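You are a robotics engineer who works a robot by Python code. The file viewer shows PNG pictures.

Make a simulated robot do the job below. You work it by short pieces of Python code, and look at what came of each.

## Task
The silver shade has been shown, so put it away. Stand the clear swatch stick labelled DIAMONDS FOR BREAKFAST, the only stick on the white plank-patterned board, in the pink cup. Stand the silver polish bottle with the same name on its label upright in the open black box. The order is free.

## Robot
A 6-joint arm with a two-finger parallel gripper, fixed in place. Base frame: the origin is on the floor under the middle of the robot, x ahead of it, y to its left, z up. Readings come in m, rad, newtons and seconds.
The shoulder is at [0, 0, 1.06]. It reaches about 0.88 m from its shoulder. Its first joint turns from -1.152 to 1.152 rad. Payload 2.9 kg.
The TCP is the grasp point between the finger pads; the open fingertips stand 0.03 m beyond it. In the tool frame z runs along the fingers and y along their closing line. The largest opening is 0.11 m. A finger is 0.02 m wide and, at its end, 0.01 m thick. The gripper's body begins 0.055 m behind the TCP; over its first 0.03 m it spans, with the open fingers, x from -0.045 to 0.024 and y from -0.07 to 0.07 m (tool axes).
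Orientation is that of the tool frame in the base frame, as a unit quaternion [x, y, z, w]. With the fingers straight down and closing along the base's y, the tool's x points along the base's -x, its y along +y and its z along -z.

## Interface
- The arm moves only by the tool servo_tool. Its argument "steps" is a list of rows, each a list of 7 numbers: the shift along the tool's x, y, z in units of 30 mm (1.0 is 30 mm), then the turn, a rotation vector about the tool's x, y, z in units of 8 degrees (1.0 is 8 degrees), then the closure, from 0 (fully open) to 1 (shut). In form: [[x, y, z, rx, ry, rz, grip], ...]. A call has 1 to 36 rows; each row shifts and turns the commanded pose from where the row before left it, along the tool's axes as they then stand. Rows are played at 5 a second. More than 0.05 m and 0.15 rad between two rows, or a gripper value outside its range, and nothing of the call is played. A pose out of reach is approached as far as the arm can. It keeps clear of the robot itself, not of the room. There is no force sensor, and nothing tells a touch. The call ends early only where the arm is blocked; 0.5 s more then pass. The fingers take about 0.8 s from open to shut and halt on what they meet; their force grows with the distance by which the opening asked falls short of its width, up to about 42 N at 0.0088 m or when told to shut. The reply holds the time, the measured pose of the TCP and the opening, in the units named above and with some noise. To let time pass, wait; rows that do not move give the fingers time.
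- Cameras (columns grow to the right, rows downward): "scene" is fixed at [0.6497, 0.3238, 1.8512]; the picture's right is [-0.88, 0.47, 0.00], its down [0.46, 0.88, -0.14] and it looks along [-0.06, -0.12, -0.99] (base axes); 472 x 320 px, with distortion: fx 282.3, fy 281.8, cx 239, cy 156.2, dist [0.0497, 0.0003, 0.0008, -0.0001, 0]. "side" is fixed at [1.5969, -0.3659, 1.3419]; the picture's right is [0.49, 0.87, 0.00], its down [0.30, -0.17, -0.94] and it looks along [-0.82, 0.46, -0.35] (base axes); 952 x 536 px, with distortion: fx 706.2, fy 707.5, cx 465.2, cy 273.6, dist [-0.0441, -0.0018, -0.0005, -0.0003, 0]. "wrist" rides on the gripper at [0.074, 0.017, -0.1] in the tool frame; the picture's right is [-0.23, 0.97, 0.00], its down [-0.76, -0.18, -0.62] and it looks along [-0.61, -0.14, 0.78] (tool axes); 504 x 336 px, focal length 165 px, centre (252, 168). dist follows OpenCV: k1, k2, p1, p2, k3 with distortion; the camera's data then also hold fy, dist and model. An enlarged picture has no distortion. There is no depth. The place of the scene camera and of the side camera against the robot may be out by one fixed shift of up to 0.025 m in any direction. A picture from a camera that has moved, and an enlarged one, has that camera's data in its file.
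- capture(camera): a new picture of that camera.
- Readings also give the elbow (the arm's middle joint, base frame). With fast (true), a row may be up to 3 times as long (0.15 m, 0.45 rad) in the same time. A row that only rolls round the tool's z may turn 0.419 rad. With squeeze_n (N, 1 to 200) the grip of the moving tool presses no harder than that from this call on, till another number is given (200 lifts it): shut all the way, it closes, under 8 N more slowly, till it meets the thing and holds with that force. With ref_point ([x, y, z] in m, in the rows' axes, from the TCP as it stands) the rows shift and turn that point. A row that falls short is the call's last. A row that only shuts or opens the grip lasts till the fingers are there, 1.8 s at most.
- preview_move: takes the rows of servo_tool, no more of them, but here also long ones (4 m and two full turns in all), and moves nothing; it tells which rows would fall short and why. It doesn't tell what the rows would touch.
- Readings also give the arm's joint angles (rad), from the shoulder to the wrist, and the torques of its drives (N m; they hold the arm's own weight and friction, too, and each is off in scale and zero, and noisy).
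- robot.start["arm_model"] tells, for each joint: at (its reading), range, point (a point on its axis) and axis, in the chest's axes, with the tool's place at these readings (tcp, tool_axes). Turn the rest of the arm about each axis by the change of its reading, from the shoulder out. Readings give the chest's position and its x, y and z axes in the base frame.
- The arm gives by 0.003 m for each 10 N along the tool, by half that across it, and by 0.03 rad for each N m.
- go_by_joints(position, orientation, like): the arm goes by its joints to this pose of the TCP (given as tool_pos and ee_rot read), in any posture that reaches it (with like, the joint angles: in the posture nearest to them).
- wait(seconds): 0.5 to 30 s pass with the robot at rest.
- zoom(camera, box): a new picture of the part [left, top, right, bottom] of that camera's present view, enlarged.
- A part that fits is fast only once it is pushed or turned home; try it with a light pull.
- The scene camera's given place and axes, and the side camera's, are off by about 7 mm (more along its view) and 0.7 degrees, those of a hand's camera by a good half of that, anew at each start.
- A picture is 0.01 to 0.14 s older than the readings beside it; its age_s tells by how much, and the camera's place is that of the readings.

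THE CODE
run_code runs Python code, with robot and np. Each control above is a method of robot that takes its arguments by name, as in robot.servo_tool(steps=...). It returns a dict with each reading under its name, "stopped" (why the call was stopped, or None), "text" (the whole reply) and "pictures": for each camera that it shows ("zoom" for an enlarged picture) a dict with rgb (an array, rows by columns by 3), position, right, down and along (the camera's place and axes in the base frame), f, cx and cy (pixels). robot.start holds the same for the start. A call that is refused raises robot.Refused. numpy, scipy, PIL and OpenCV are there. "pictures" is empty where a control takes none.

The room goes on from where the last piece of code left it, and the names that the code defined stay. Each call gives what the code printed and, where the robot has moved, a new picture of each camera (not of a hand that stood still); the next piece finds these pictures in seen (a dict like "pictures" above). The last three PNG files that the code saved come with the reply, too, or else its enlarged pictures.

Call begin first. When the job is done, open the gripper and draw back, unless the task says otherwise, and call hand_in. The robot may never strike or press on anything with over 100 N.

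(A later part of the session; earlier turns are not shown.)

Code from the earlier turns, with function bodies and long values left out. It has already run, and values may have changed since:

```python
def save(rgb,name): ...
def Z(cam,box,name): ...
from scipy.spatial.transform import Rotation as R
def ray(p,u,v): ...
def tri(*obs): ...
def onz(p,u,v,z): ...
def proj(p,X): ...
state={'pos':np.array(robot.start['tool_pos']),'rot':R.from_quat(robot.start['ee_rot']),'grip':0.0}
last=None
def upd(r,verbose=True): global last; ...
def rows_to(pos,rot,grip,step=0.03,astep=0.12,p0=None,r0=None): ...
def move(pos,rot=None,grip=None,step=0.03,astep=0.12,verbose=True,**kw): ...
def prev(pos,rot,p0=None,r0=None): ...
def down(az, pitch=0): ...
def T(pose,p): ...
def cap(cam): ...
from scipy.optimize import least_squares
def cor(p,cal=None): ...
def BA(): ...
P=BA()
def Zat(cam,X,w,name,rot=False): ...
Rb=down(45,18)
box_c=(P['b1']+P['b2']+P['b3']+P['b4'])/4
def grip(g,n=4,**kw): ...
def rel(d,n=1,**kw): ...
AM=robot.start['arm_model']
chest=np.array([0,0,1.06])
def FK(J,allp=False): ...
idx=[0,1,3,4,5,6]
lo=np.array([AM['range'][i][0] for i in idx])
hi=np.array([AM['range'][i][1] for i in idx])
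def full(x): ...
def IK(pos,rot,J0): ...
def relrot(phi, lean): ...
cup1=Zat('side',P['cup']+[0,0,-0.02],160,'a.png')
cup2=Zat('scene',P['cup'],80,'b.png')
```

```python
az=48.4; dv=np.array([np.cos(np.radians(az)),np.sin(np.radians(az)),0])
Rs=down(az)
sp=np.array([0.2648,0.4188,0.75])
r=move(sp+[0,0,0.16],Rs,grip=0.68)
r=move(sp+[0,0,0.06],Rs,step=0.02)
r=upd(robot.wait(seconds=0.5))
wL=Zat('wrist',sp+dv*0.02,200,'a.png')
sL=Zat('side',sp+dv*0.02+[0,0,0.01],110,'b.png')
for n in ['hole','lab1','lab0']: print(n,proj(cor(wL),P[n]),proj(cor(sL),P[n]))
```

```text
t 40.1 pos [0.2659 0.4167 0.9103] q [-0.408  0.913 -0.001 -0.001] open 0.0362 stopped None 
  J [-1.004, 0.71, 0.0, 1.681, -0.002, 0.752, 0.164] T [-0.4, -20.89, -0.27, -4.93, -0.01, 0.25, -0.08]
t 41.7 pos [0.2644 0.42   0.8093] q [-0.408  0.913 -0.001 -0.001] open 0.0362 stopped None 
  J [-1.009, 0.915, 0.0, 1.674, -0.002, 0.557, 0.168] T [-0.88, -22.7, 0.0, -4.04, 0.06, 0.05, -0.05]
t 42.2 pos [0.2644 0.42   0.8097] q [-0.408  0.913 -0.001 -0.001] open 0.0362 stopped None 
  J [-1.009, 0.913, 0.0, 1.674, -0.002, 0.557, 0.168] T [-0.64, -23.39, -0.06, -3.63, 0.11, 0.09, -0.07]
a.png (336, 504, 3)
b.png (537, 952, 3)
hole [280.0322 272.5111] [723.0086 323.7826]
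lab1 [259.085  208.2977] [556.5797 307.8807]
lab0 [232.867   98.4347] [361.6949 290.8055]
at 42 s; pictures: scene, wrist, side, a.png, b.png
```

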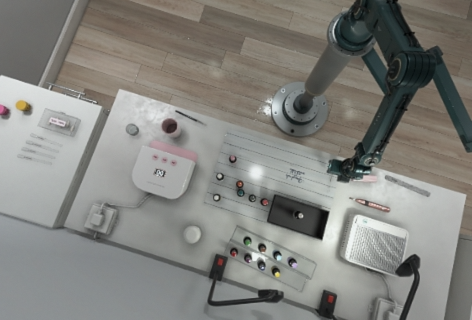

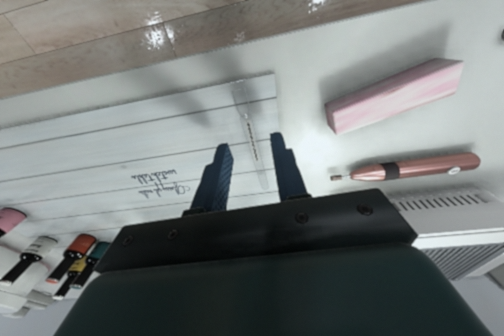

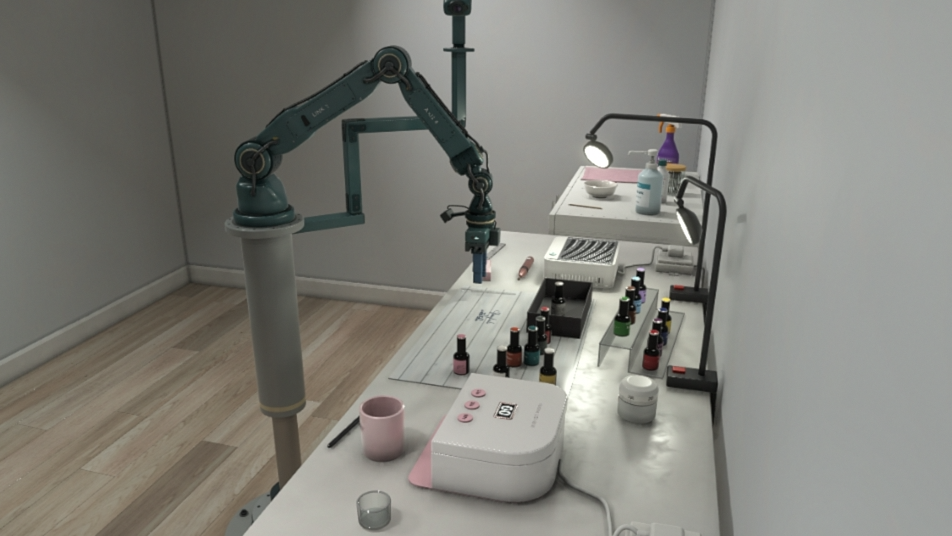

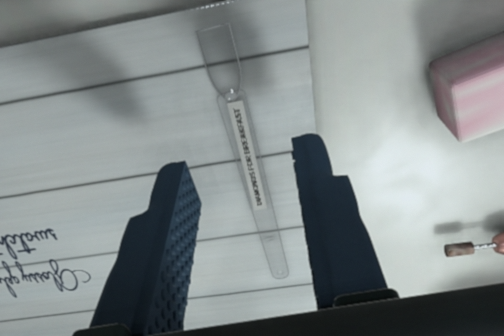

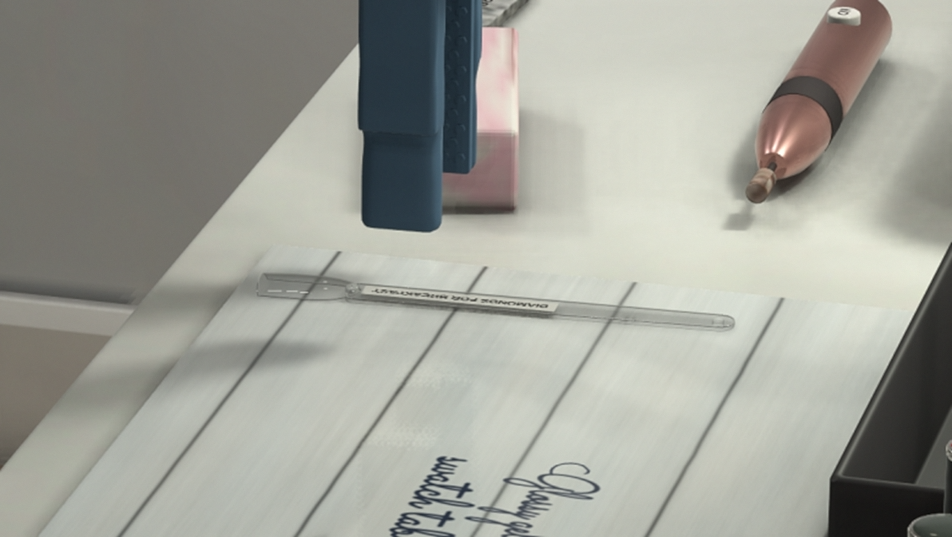

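```python
r=move(sp+[0,0,0.037],Rs,grip=0.74,step=0.008)
r=upd(robot.wait(seconds=0.5))
for i in range(9):
    zb=state['pos'][2]
    r=rel([0,0,-0.001])
    if r['joint torques'][1]>-21.3: break
wM=Zat('wrist',sp,120,'a.png')
sM=Zat('side',sp+dv*0.02+[0,0,0.01],110,'b.png')
```

```text
t 43.2 pos [0.2652 0.4203 0.7868] q [-0.413  0.911  0.002  0.002] open 0.0291 stopped None 
  J [-1.009, 0.96, 0.0, 1.67, -0.002, 0.504, 0.159] T [-1.03, -22.29, 0.05, -3.66, 0.03, 0.04, -0.09]
t 43.7 pos [0.265  0.4202 0.7868] q [-0.413  0.911  0.002  0.002] open 0.0291 stopped None 
  J [-1.009, 0.96, 0.0, 1.672, -0.002, 0.504, 0.159] T [-0.78, -22.87, -0.31, -3.36, 0.08, 0.13, -0.08]
t 44.2 pos [0.2651 0.4204 0.7856] q [-0.413  0.911  0.002  0.002] open 0.0291 stopped None 
  J [-1.009, 0.962, 0.0, 1.67, -0.002, 0.503, 0.159] T [-0.94, -22.67, -0.1, -4.15, 0.06, 0.08, -0.06]
t 44.7 pos [0.2664 0.4203 0.7846] q [-0.413  0.911  0.002  0.002] open 0.0291 stopped None 
  J [-1.005, 0.965, 0.0, 1.67, -0.002, 0.501, 0.157] T [-0.66, -23.04, 0.21, -3.8, 0.08, 0.05, -0.09]
t 45.2 pos [0.2654 0.4197 0.785 ] q [-0.413  0.911  0.002  0.002] open 0.0291 stopped None 
  J [-1.005, 0.965, 0.0, 1.674, -0.002, 0.497, 0.157] T [-0.52, -22.82, -0.1, -3.57, 0.07, 0.12, -0.1]
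t 45.8 pos [0.2648 0.42   0.7811] q [-0.413  0.911  0.002  0.002] open 0.0291 stopped None 
  J [-1.005, 0.97, 0.0, 1.672, -0.002, 0.494, 0.157] T [-0.78, -23.13, 0.28, -3.76, 0.1, 0.03, -0.02]
t 46.6 pos [0.2656 0.4191 0.7798] q [-0.413  0.911  0.002  0.002] open 0.0291 stopped None 
  J [-1.005, 0.972, 0.0, 1.67, -0.002, 0.492, 0.157] T [-0.8, -22.5, -0.01, -4.02, 0.06, 0.05, -0.04]
t 47.1 pos [0.265  0.4197 0.7808] q [-0.413  0.911  0.002  0.002] open 0.0291 stopped None 
  J [-1.007, 0.972, 0.0, 1.67, -0.002, 0.492, 0.159] T [-0.98, -22.68, 0.23, -3.56, 0.12, 0.06, -0.08]
t 47.5 pos [0.2657 0.4188 0.7809] q [-0.413  0.911  0.002  0.002] open 0.0291 stopped None 
  J [-1.005, 0.974, 0.0, 1.67, -0.002, 0.49, 0.157] T [-0.54, -22.67, 0.1, -3.85, 0.05, 0.02, -0.13]
t 48.0 pos [0.2659 0.4189 0.7809] q [-0.413  0.911  0.001  0.002] open 0.0291 stopped None 
  J [-1.005, 0.974, 0.0, 1.67, -0.002, 0.492, 0.157] T [-1.02, -21.34, 0.04, -3.65, 0.24, 0.07, -0.06]
t 48.5 pos [0.2658 0.419  0.7808] q [-0.412  0.911  0.001  0.003] open 0.0292 stopped None 
  J [-1.007, 0.976, 0.0, 1.669, 0.0, 0.492, 0.157] T [-2.28, -20.0, -0.04, -3.16, -0.26, 0.01, -0.03]
a.png (336, 504, 3)
b.png (537, 952, 3)
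at 49 s; pictures: scene, wrist, side, a.png, b.png
```

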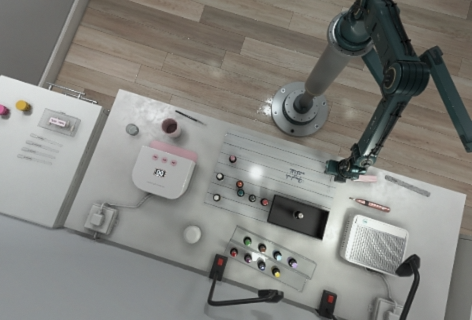

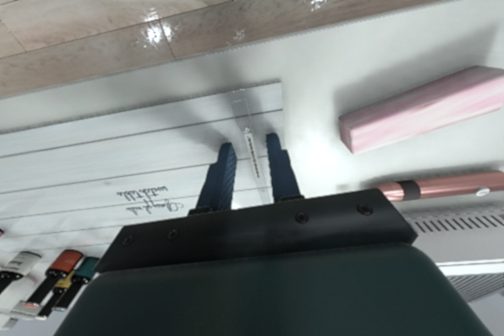

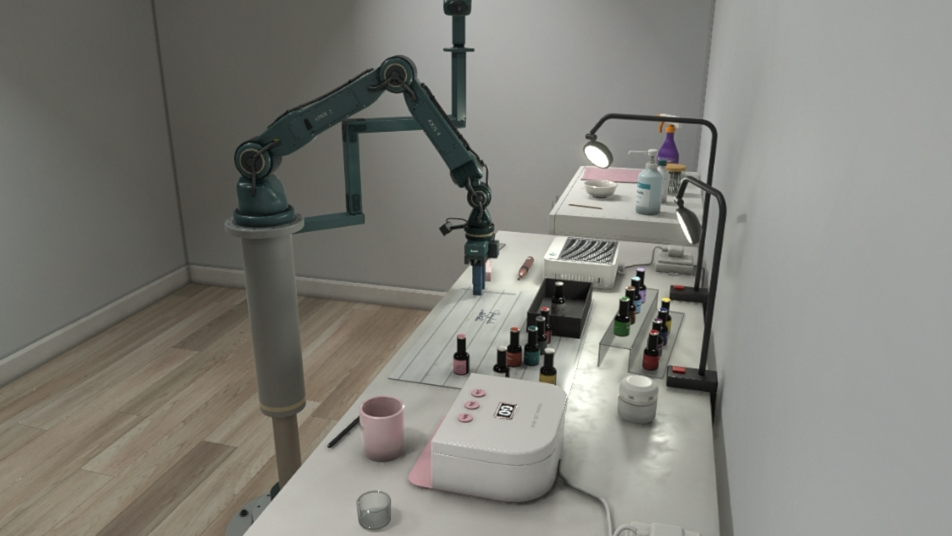

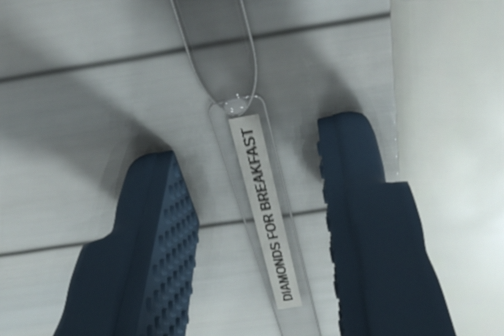

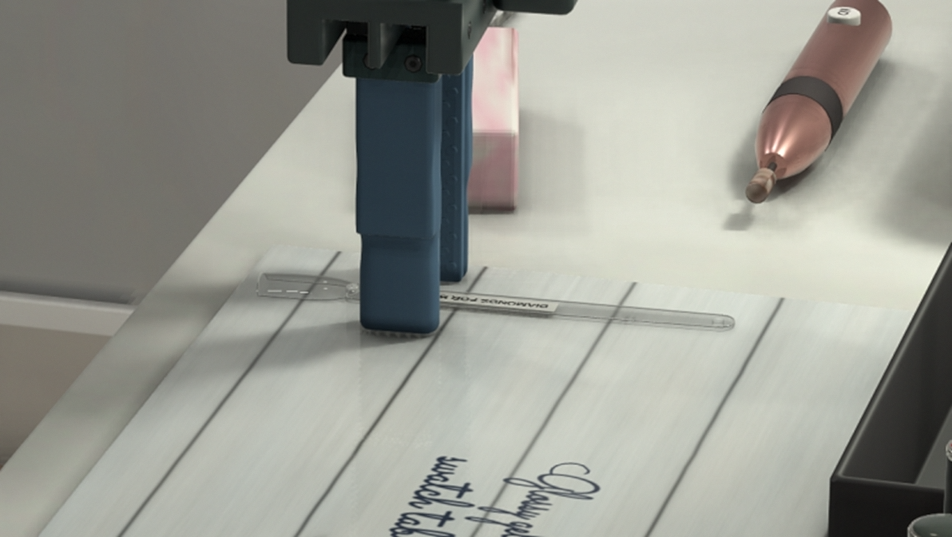

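```python
r=rel([0,0,0.001])
r=grip(0.84,3,squeeze_n=14)
r=grip(1.0,6,squeeze_n=14)
wN=Zat('wrist',sp,120,'a.png')
r=rel([0,0,0.016],n=6)
wO=Zat('wrist',sp+[0,0,0.015],150,'c.png')
sO=Zat('side',sp+dv*0.02+[0,0,0.01],110,'b.png')
```

```text
t 49.0 pos [0.2656 0.4191 0.7808] q [-0.412  0.911  0.001  0.003] open 0.0294 stopped None 
  J [-1.007, 0.976, 0.0, 1.669, 0.0, 0.492, 0.157] T [-2.07, -21.25, 0.14, -2.88, -0.16, -0.04, -0.05]
t 51.4 pos [0.2639 0.4209 0.78  ] q [-0.411  0.912  0.001  0.001] open 0.0201 stopped None 
  J [-1.009, 0.976, 0.0, 1.665, 0.0, 0.497, 0.157] T [-0.77, -20.79, 0.43, -3.46, 0.05, 0.05, -0.01]
t 53.4 pos [0.2637 0.4206 0.78  ] q [-0.411  0.912  0.001  0.002] open 0.0105 stopped None 
  J [-1.009, 0.976, 0.0, 1.667, 0.0, 0.496, 0.157] T [-0.82, -20.93, 0.21, -3.03, 0.02, 0.03, -0.06]
a.png (336, 504, 3)
t 55.1 pos [0.2638 0.4208 0.7944] q [-0.411  0.912  0.001  0.002] open 0.0105 stopped None 
  J [-1.009, 0.941, 0.0, 1.676, 0.0, 0.522, 0.159] T [-1.2, -23.09, 0.12, -3.64, 0.09, 0.1, -0.07]
c.png (336, 504, 3)
b.png (537, 952, 3)
at 55 s; pictures: scene, wrist, side, a.png, c.png, b.png
```

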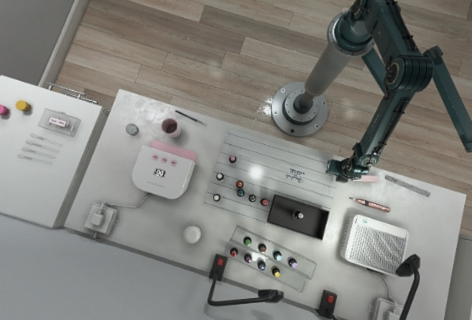

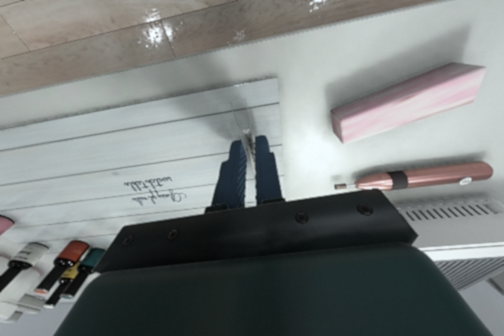

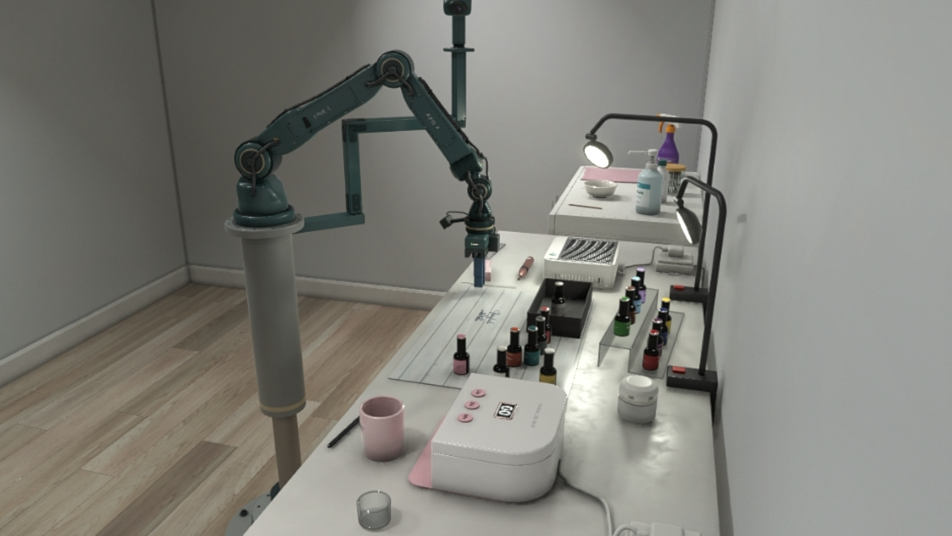

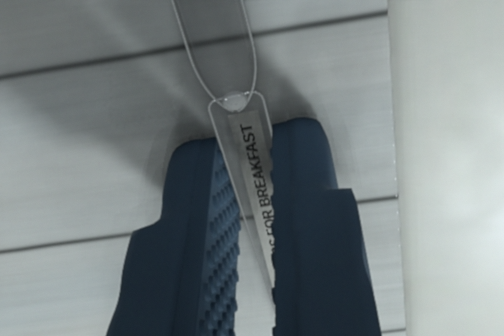

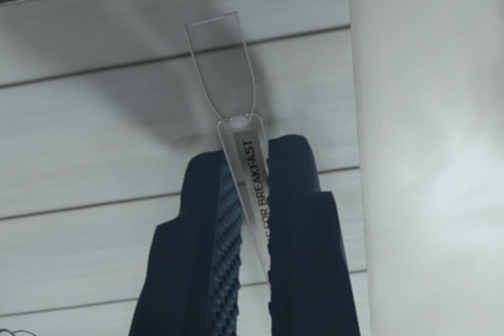

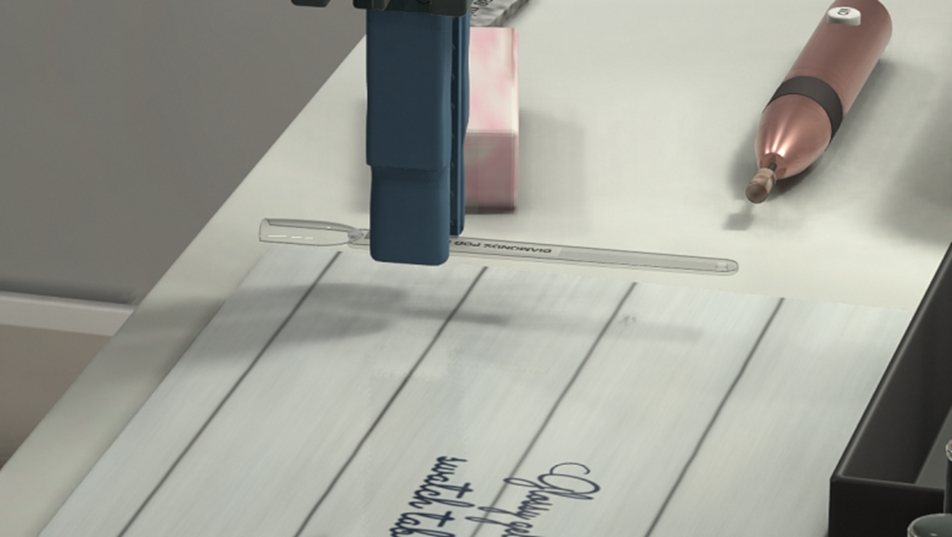

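```python
endT=np.array([-0.088,0,0.029])
Rr=relrot(20,18)
fw=np.array([np.cos(np.radians(20)),np.sin(np.radians(20)),0])
cupc=np.array([0.7477,-0.0227,0])
pre=cupc+[0,0,0.86]-0.004*fw-Rr.apply(endT)
print('pre',pre)
WP=[(np.array([0.27,0.42,0.91]),down(48)),(np.array([0.45,0.26,0.92]),down(-40)),(np.array([0.60,0.10,0.95]),down(-135)),(pre,Rr)]
J=last['joint angles'];p0,r0=state['pos'],state['rot'];allrows=[]
for p1,r1 in WP:
    for s in np.linspace(0.25,1,4):
        p=p0+(p1-p0)*s; rr=r0*R.from_rotvec((r0.inv()*r1).as_rotvec()*s)
        J,e=IK(p,rr,J); print(np.round(J,2),round(e,4),p+rr.apply(endT))
    allrows+=rows_to(p1,r1,1.0,0.1,0.3,p0,r0)
    p0,r0=p1,r1
print(robot.preview_move(steps=allrows)['text'])
r=move(*WP[0],step=0.02)
r=move(*WP[1],step=0.02,astep=0.09)
wP=Zat('wrist',T((state['pos'],state['rot']),[0,0,0.029]),150,'c.png')
```

```text
pre [ 0.7436 -0.0242  0.9527]
[-1.01  0.88  0.    1.68  0.    0.57  0.16] 0.0 [0.3238 0.4865 0.7946]
[-1.01  0.82  0.    1.69  0.    0.63  0.16] 0.0 [0.3255 0.4861 0.8234]
[-1.    0.77  0.    1.68  0.    0.69  0.16] 0.0 [0.3272 0.4858 0.8522]
[-1.    0.72  0.    1.67  0.    0.76  0.16] 0.0 [0.3289 0.4854 0.881 ]
[-0.88  0.7   0.    1.69  0.    0.75  0.42] 0.0 [0.3941 0.4186 0.8835]
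[-0.76  0.7   0.    1.68  0.    0.76  0.69] 0.0 [0.4478 0.3461 0.886 ]
[-0.64  0.71  0.    1.64  0.    0.79  0.95] 0.0 [0.4887 0.2728 0.8885]
[-0.52  0.74  0.    1.57  0.    0.83  1.22] 0.0 [0.5174 0.2034 0.891 ]
[-0.42  0.76  0.    1.5   0.    0.88  1.54] 0.0 [0.5264 0.1411 0.8985]
[-0.33  0.8   0.    1.39  0.    0.95  1.86] 0.0 [0.5288 0.0921 0.906 ]
[-0.24  0.86  0.    1.25  0.    1.03  2.19] 0.0 [0.5306 0.058  0.9135]
[-0.17  0.93  0.    1.07  0.    1.14  2.52] 0.0 [0.5378 0.0378 0.921 ]
[-0.04  0.87  0.    1.23 -0.19  0.75  2.65] 0.0 [0.5796 0.0195 0.8961]
[ 0.06  0.87  0.    1.34 -0.32  0.35  2.69] 0.0 [0.629  0.0043 0.8763]
[ 0.15  0.94  0.    1.36 -0.45 -0.02  2.71] 0.0 [ 0.6845 -0.0096  0.8638]
[ 0.22  1.07  0.    1.29 -0.58 -0.36  2.72] 0.0 [ 0.7439 -0.0241  0.86  ]
every row is in reach
t 56.7 pos [0.2708 0.4211 0.9122] q [-0.409  0.913 -0.001 -0.001] open 0.0105 stopped None 
  J [-0.998, 0.716, 0.0, 1.658, 0.002, 0.771, 0.155] T [-1.04, -21.31, -0.16, -4.97, 0.14, 0.12, -0.13]
t 60.6 pos [0.4503 0.2576 0.9174] q [ 0.343  0.939  0.002 -0.003] open 0.0105 stopped None 
  J [-0.515, 0.742, 0.0, 1.578, -0.012, 0.82, 1.222] T [-0.73, -21.34, -0.07, -5.28, 0.05, 0.06, -0.04]
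c.png (336, 504, 3)
at 61 s; pictures: scene, wrist, side, c.png
```

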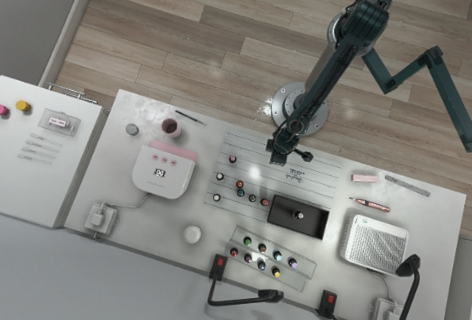

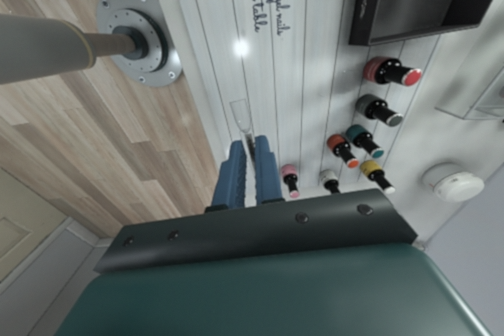

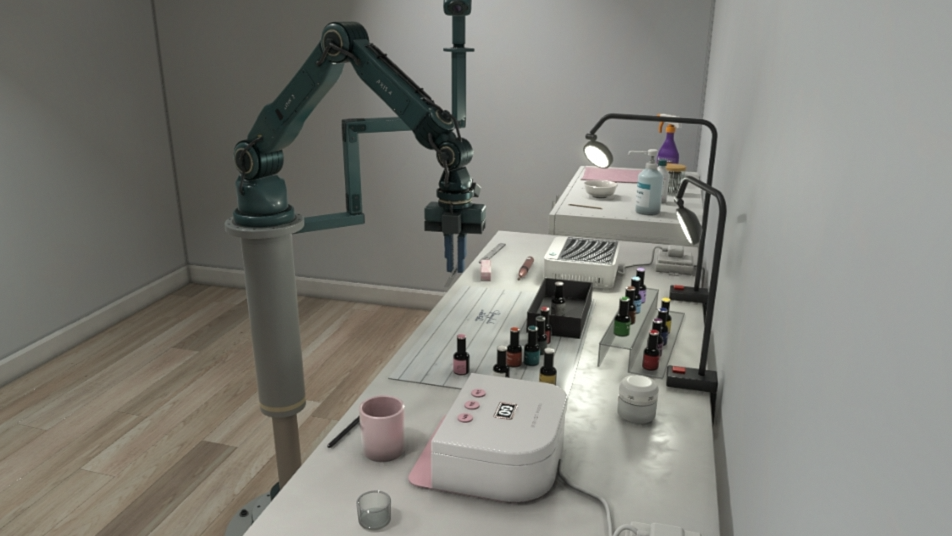

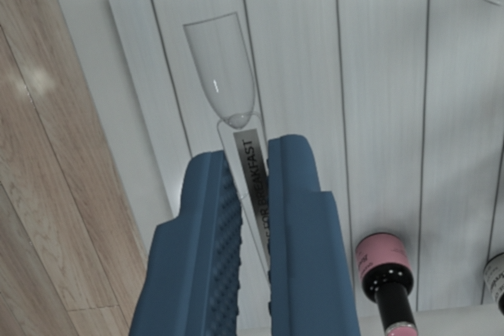

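```python
r=move(*WP[2],step=0.02,astep=0.09)
if not r['stopped']:
    r=move(*WP[3],step=0.02,astep=0.08)
r=upd(robot.wait(seconds=0.5))
E=T((state['pos'],state['rot']),endT)
wQ=Zat('wrist',T((state['pos'],state['rot']),[0,0,0.029]),150,'c.png')
sQ=Zat('side',E+[0,0,0.01],300,'a.png')
cQ=Zat('scene',E,80,'b.png')
print(E,proj(cor(sQ),E),proj(cor(cQ),E),proj(cor(sQ),P['cup']),proj(cor(cQ),P['cup']))
```

```text
t 64.9 pos [0.5983 0.1    0.9506] q [ 0.923  0.384  0.    -0.001] open 0.0105 stopped None 
  J [-0.166, 0.927, 0.0, 1.077, -0.007, 1.138, 2.525] T [-0.13, -25.02, -0.03, -5.84, 0.13, 0.1, -0.08]
t 68.8 pos [ 0.7449 -0.0252  0.9522] q [ 0.796  0.142  0.58  -0.099] open 0.0105 stopped None 
  J [0.216, 1.075, 0.0, 1.283, -0.572, -0.363, 2.719] T [-0.51, -26.7, 0.14, -5.77, -0.37, -0.6, -0.15]
t 69.3 pos [ 0.7448 -0.025   0.9521] q [ 0.796  0.142  0.58  -0.098] open 0.0105 stopped None 
  J [0.215, 1.075, 0.0, 1.285, -0.572, -0.363, 2.717] T [-0.8, -27.27, 0.49, -5.25, -0.3, -0.58, -0.06]
c.png (336, 504, 3)
a.png (537, 952, 3)
b.png (319, 472, 3)
[ 0.7455 -0.0256  0.8594] [482.6403 287.3304] [236.1756 161.3217] [493.9234 362.2263] [249.102  183.0899]
at 69 s; pictures: scene, wrist, side, c.png, a.png, b.png
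```

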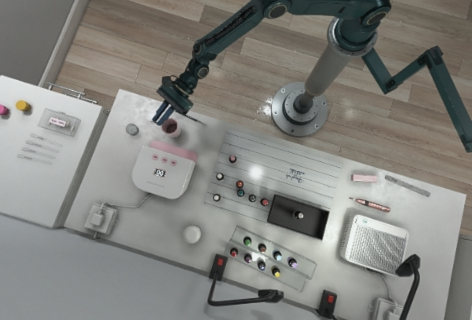

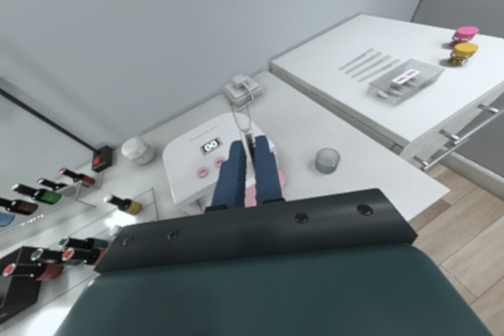

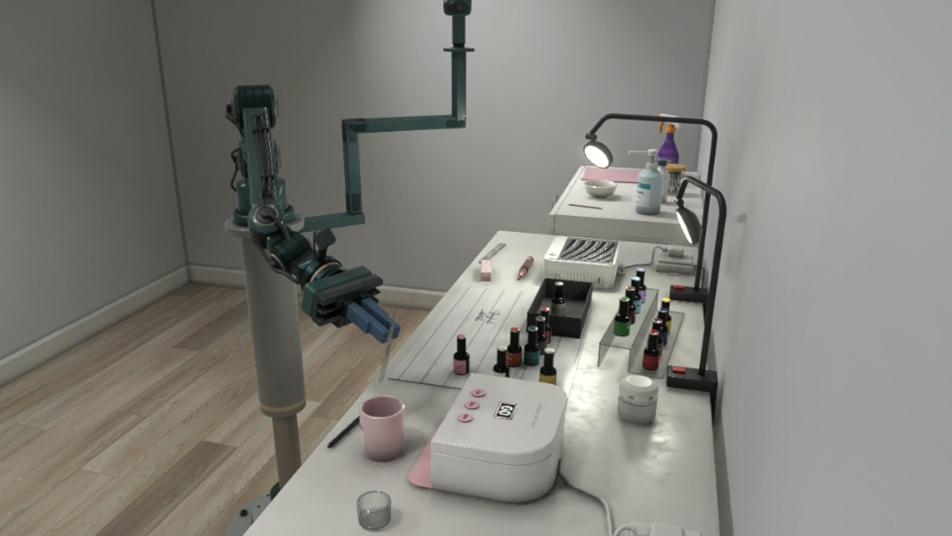

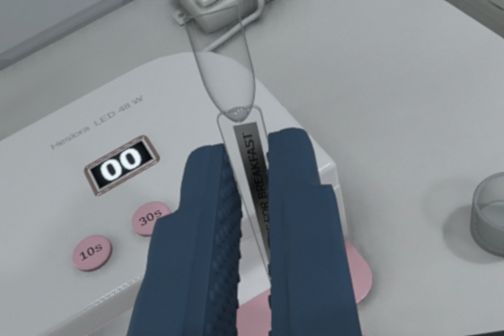

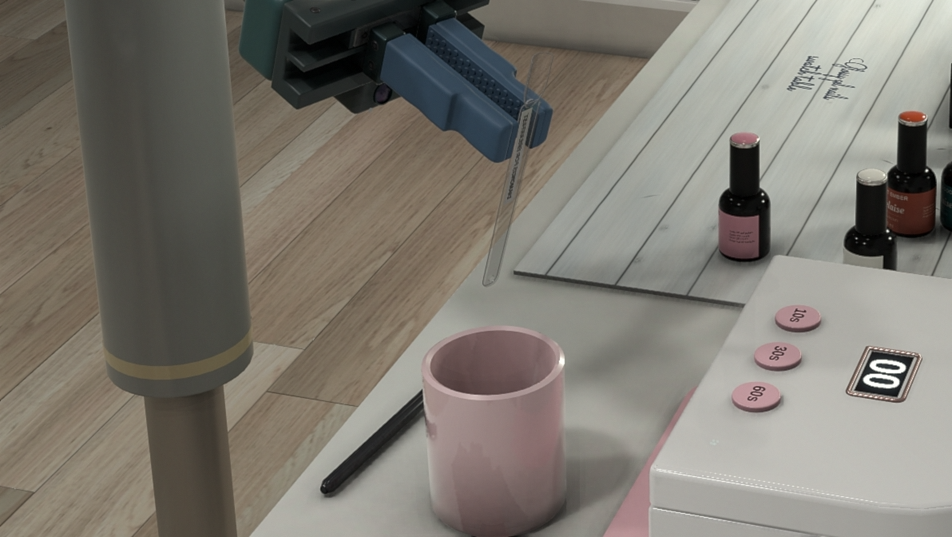

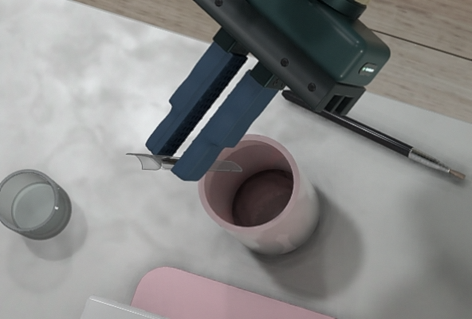

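```python
Em,e=tri((cor(sQ),487,287),(cor(cQ),242,167)); print(Em,e)
endT=state['rot'].inv().apply(Em-state['pos']); print(endT)
def tcp_for(Ew): return np.array(Ew)-Rr.apply(endT)
r=move(tcp_for(cupc+[0,0,0.805]-0.006*fw),Rr,step=0.012)
r=move(tcp_for(cupc+[0,0,0.763]-0.014*fw),Rr,step=0.008)
E=T((state['pos'],state['rot']),endT); print(E)
wR=Zat('wrist',T((state['pos'],state['rot']),[0,0,0.029]),200,'c.png')
sR=Zat('side',E+[0,0,0.06],240,'a.png')
cR=Zat('scene',E+[0,0,0.05],80,'b.png')
print(proj(cor(cR),E))
```

```text
[ 0.7437 -0.022   0.8576] [0.0007, 0.0007]
[-0.0899 -0.004   0.0291]
t 70.7 pos [ 0.7428 -0.0268  0.8999] q [ 0.796  0.139  0.58  -0.104] open 0.0105 stopped None 
  J [0.222, 1.185, 0.0, 1.25, -0.6, -0.422, 2.679] T [-0.82, -27.07, 0.49, -5.54, -0.5, -0.58, -0.15]
t 72.3 pos [ 0.7363 -0.0315  0.8573] q [ 0.797  0.142  0.578 -0.102] open 0.0105 stopped None 
  J [0.234, 1.264, 0.0, 1.23, -0.623, -0.461, 2.627] T [-1.1, -26.82, 0.25, -5.3, -0.57, -0.59, -0.06]
[ 0.7347 -0.028   0.7628]
c.png (336, 504, 3)
a.png (537, 952, 3)
b.png (319, 472, 3)
[254.109  183.8523]
at 72 s; pictures: scene, wrist, side, c.png, a.png, b.png
```

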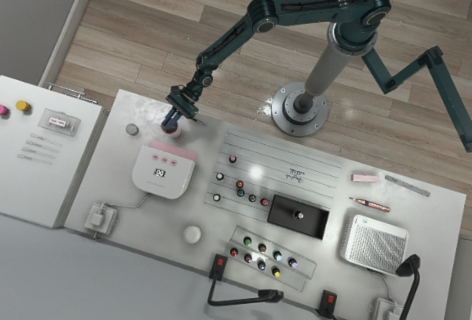

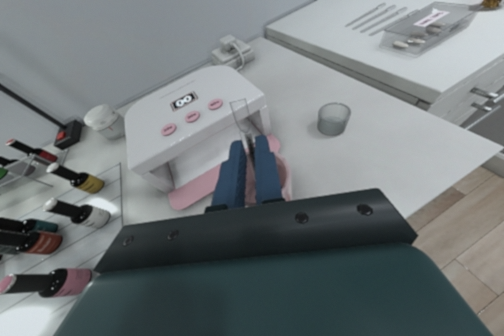

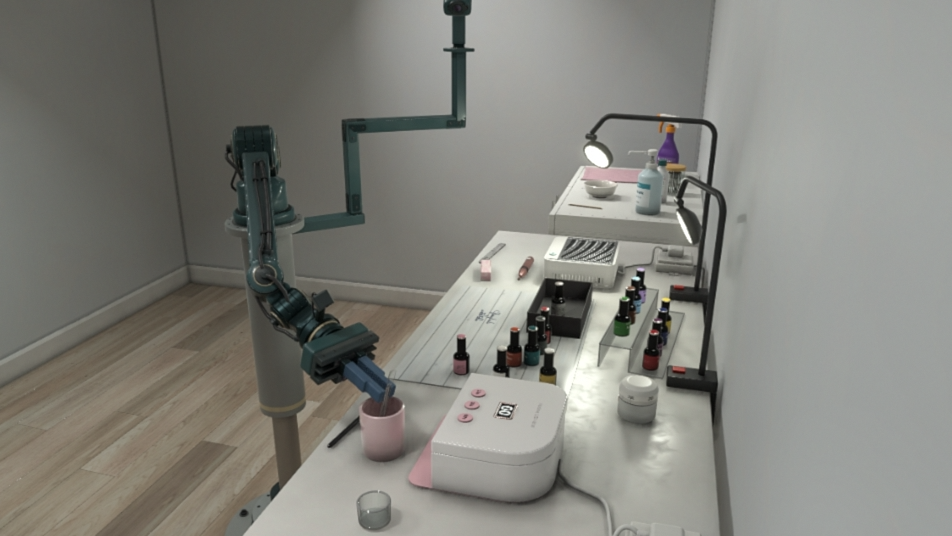

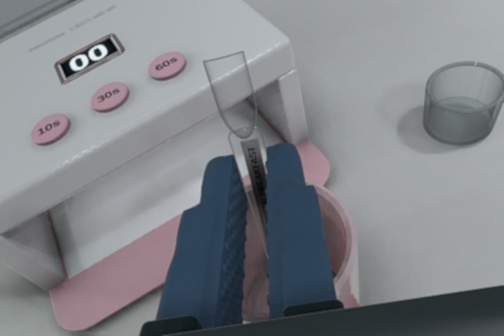

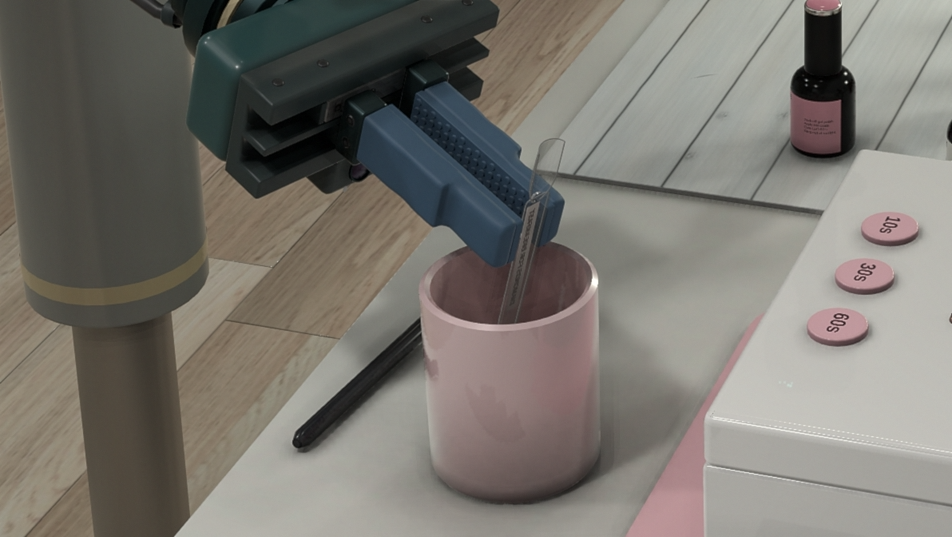

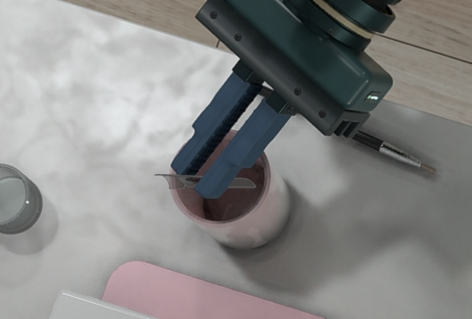

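```python
ims=[]
def tipview():
    q=robot.zoom(camera='wrist',box=[200,85,290,145])['pictures']['zoom']['rgb']; return q
ims.append(tipview())
for i in range(3):
    r=rel([0,0,-0.0022]); print(T((state['pos'],state['rot']),endT)); ims.append(tipview())
save(np.vstack([np.hstack(ims[:2]),np.hstack(ims[2:])]),'a.png')
sS=Zat('side',E+[0,0,0.06],240,'b.png')
```

```text
t 73.0 pos [ 0.7366 -0.032   0.8549] q [ 0.798  0.141  0.578 -0.101] open 0.0105 stopped None 
  J [0.234, 1.269, 0.0, 1.229, -0.623, -0.463, 2.627] T [-0.7, -26.85, 0.1, -5.34, -0.55, -0.54, -0.07]
[ 0.7349 -0.0285  0.7604]
t 73.5 pos [ 0.7354 -0.0318  0.8546] q [ 0.798  0.141  0.578 -0.101] open 0.0105 stopped None 
  J [0.234, 1.271, 0.0, 1.227, -0.623, -0.463, 2.627] T [-0.85, -26.42, 0.01, -5.01, -0.47, -0.62, -0.08]
[ 0.7337 -0.0283  0.7601]
t 74.2 pos [ 0.7372 -0.0325  0.8509] q [ 0.798  0.141  0.578 -0.101] open 0.0105 stopped None 
  J [0.236, 1.279, 0.0, 1.215, -0.623, -0.461, 2.627] T [-0.72, -27.02, -0.1, -4.82, -0.43, -0.62, -0.11]
[ 0.7355 -0.029   0.7564]
b.png (537, 952, 3)
at 74 s; pictures: scene, wrist, side, a.png, b.png
```

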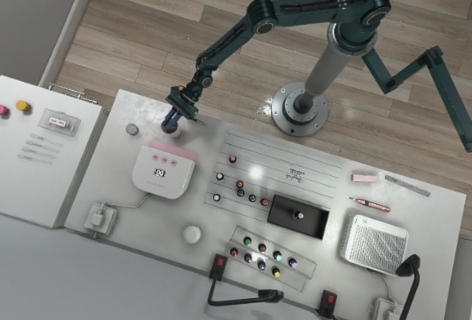

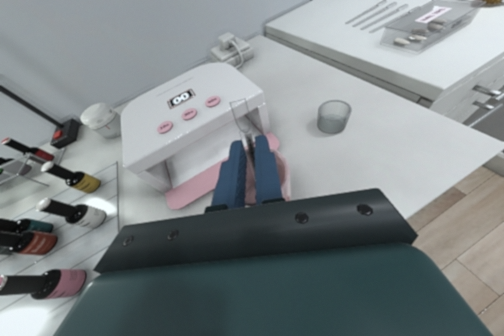

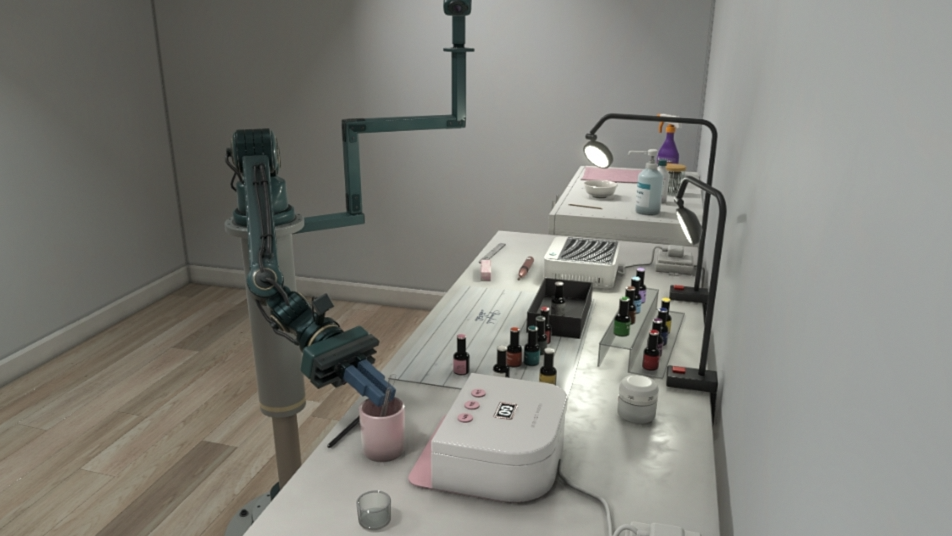

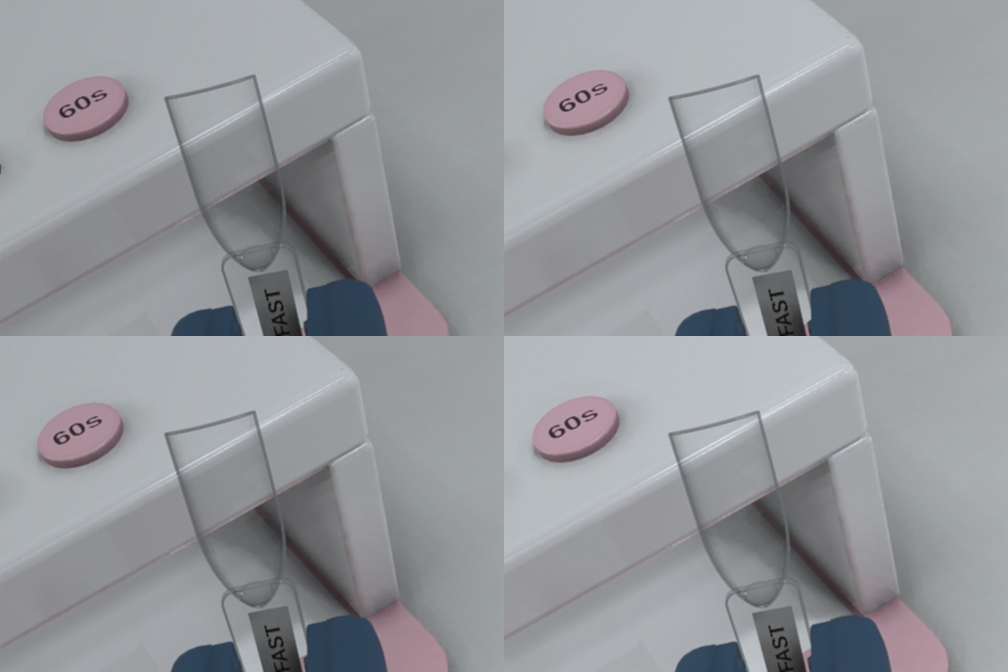

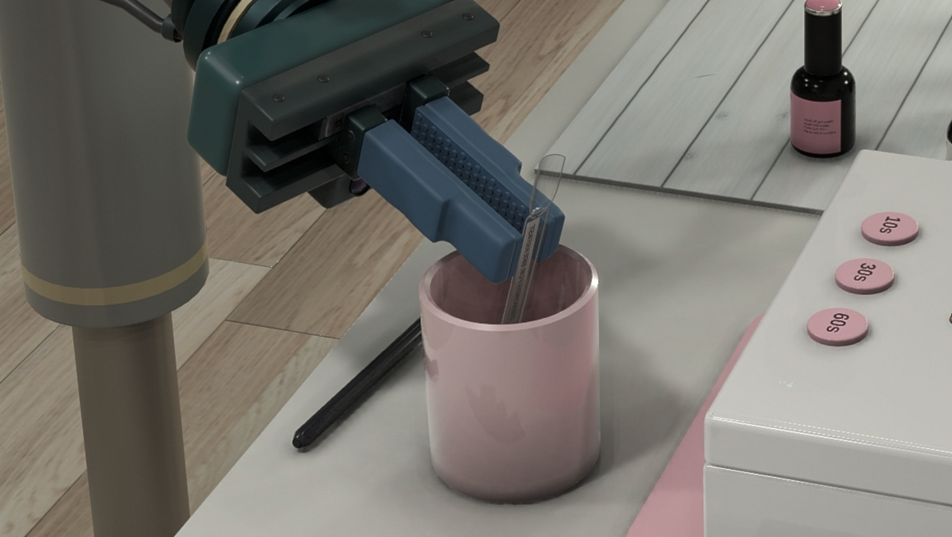

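```python
ims=[tipview()]
for i in range(2):
    r=rel([0,0,-0.002]); print(T((state['pos'],state['rot']),endT)); ims.append(tipview())
    if r['joint torques'][1]>-25.5: break
save(np.hstack(ims),'a.png')
sS=Zat('side',E+[0,0,0.06],240,'b.png')
```

```text
t 74.8 pos [ 0.736  -0.0317  0.8497] q [ 0.798  0.141  0.578 -0.101] open 0.0105 stopped None 
  J [0.236, 1.283, 0.0, 1.218, -0.623, -0.466, 2.623] T [-0.88, -27.02, 0.17, -4.92, -0.57, -0.6, -0.11]
[ 0.7343 -0.0282  0.7552]
t 75.2 pos [ 0.7365 -0.0319  0.8469] q [ 0.797  0.142  0.578 -0.102] open 0.0105 stopped None 
  J [0.234, 1.288, 0.0, 1.215, -0.625, -0.466, 2.623] T [-0.7, -26.87, 0.03, -5.33, -0.58, -0.65, -0.2]
[ 0.7349 -0.0284  0.7524]
b.png (537, 952, 3)
at 75 s; pictures: scene, wrist, side, a.png, b.png
```

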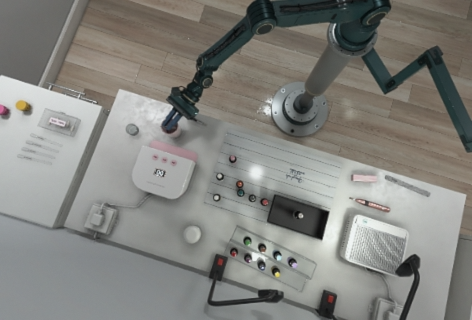

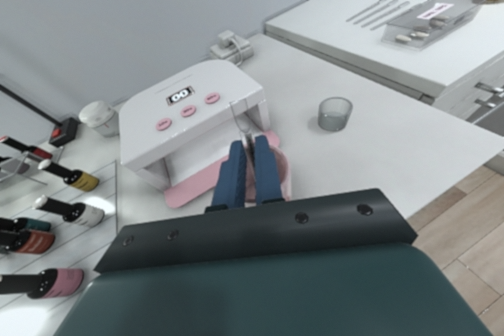

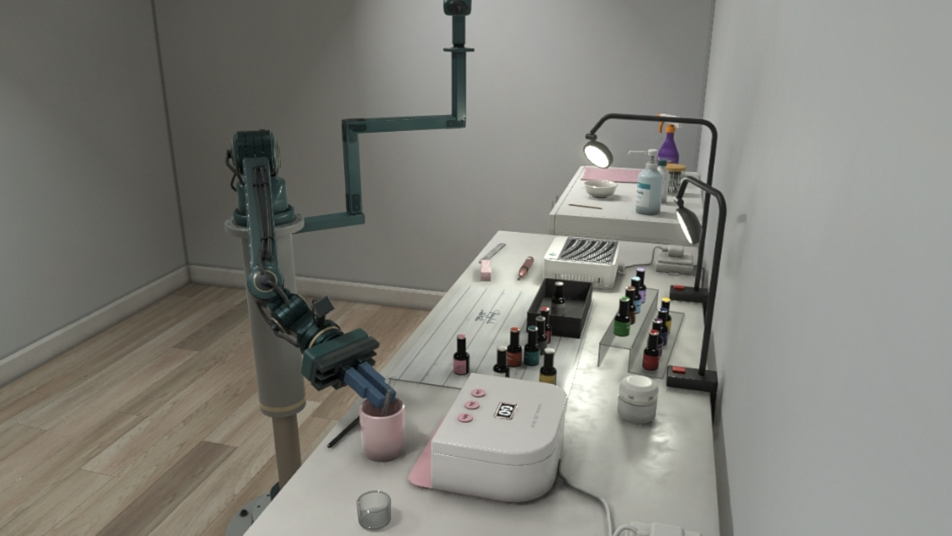

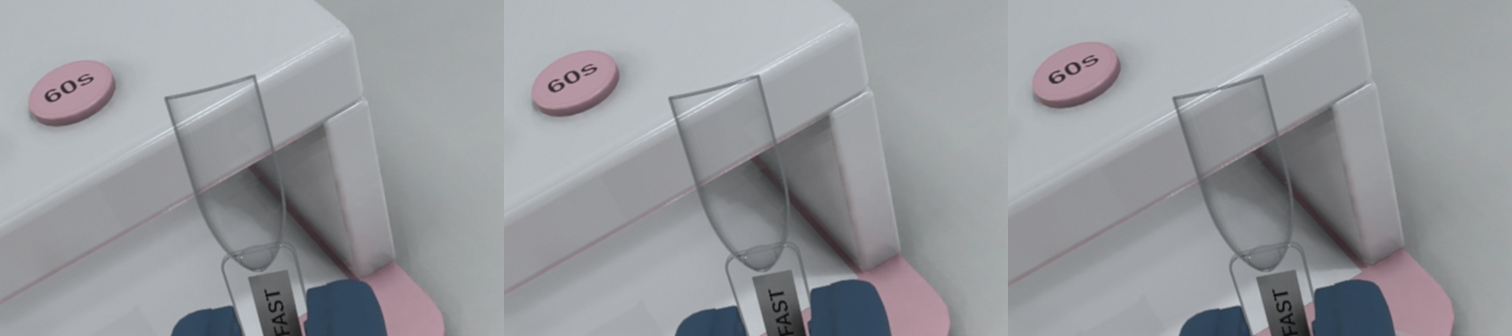

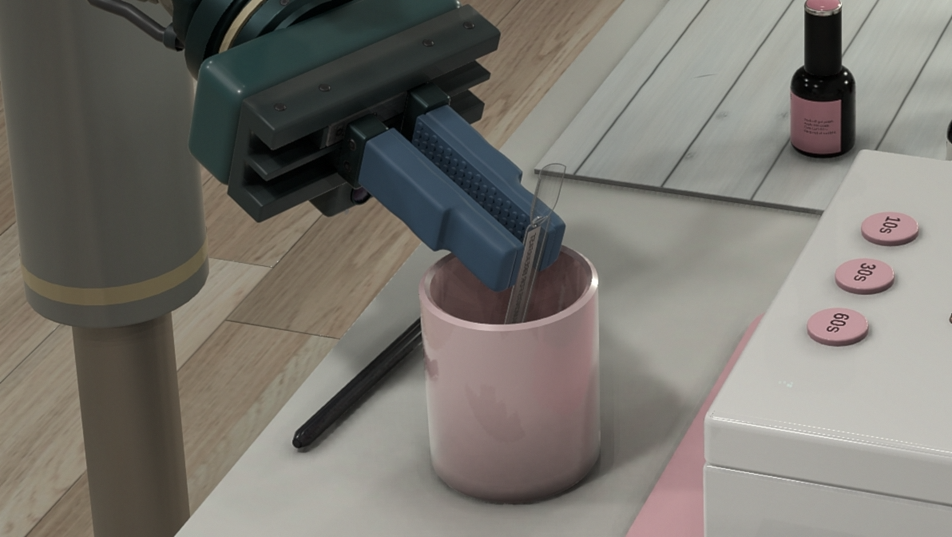

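```python
r=grip(0.86,3)
r=grip(0.78,3)
r=upd(robot.wait(seconds=1.0))
sT=Zat('side',E+[0,0,0.06],240,'b.png')
cT=Zat('scene',E+[0,0,0.05],80,'a.png')
```

```text
t 76.2 pos [ 0.7365 -0.0319  0.847 ] q [ 0.798  0.141  0.577 -0.101] open 0.0154 stopped None 
  J [0.234, 1.288, 0.0, 1.215, -0.625, -0.468, 2.623] T [-0.7, -27.38, 0.05, -4.94, -0.45, -0.53, -0.09]
t 77.4 pos [ 0.7365 -0.0319  0.8469] q [ 0.798  0.141  0.577 -0.101] open 0.0244 stopped None 
  J [0.234, 1.288, 0.0, 1.215, -0.625, -0.468, 2.623] T [-0.99, -27.46, 0.47, -4.73, -0.51, -0.53, -0.12]
t 78.4 pos [ 0.7365 -0.0319  0.8469] q [ 0.798  0.141  0.577 -0.101] open 0.0244 stopped None 
  J [0.234, 1.288, 0.0, 1.215, -0.625, -0.468, 2.623] T [-0.97, -27.28, 0.1, -5.05, -0.51, -0.57, -0.08]
b.png (537, 952, 3)
a.png (319, 472, 3)
at 78 s; pictures: scene, wrist, side, b.png, a.png
```

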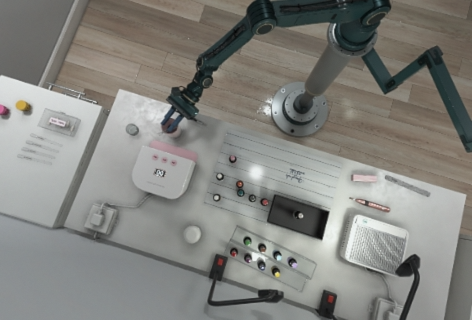

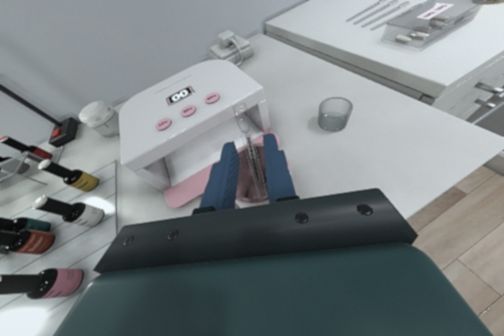

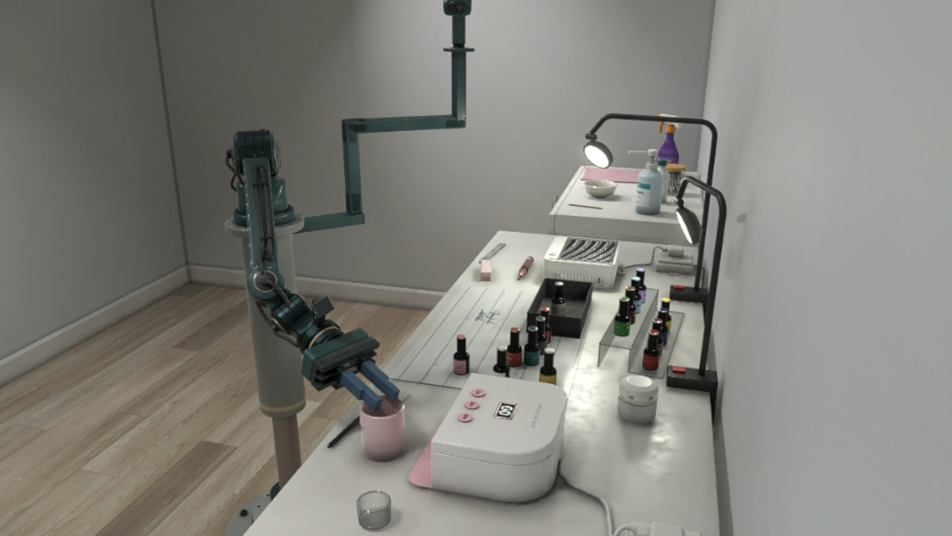

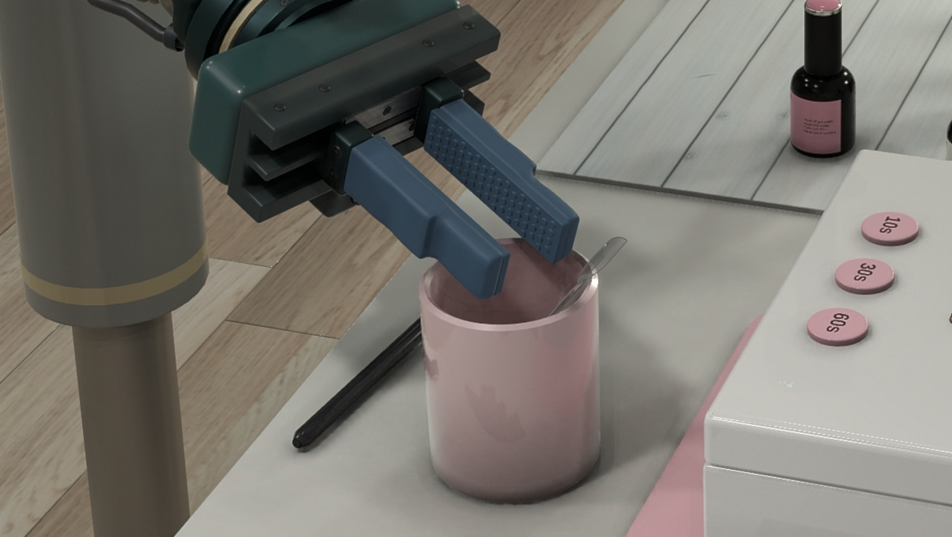

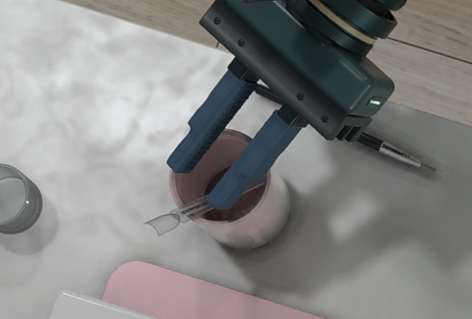

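```python
r=move(state['pos']-0.04*fw+[0,0,0.04],Rr,step=0.012)
r=move(state['pos']-0.05*fw+[0,0,0.08],Rr,grip=0.0,step=0.025)
r=upd(robot.wait(seconds=2.0))
sU=Zat('side',P['cup']+[0,0,0.0],160,'b.png')
cU=Zat('scene',P['cup'],70,'a.png')
wU=Zat('wrist',P['cup'],130,'c.png')
```

```text
t 79.9 pos [ 0.6981 -0.044   0.888 ] q [ 0.797  0.139  0.579 -0.103] open 0.0244 stopped None 
  J [0.283, 1.14, 0.0, 1.449, -0.7, -0.515, 2.531] T [-0.4, -25.73, 0.0, -4.53, -0.68, -0.5, -0.19]
t 81.4 pos [ 0.6501 -0.0632  0.9686] q [ 0.796  0.139  0.58  -0.101] open 0.1102 stopped None 
  J [0.353, 0.897, 0.0, 1.691, -0.759, -0.476, 2.478] T [-0.84, -22.41, 0.15, -4.5, -0.68, -0.47, -0.1]
t 83.4 pos [ 0.6503 -0.0631  0.9684] q [ 0.796  0.139  0.58  -0.101] open 0.1102 stopped None 
  J [0.351, 0.897, 0.0, 1.689, -0.759, -0.476, 2.478] T [-0.9, -23.26, 0.17, -4.52, -0.66, -0.47, -0.1]
b.png (537, 952, 3)
a.png (319, 472, 3)
c.png (336, 504, 3)
at 83 s; pictures: scene, wrist, side, b.png, a.png, c.png
```

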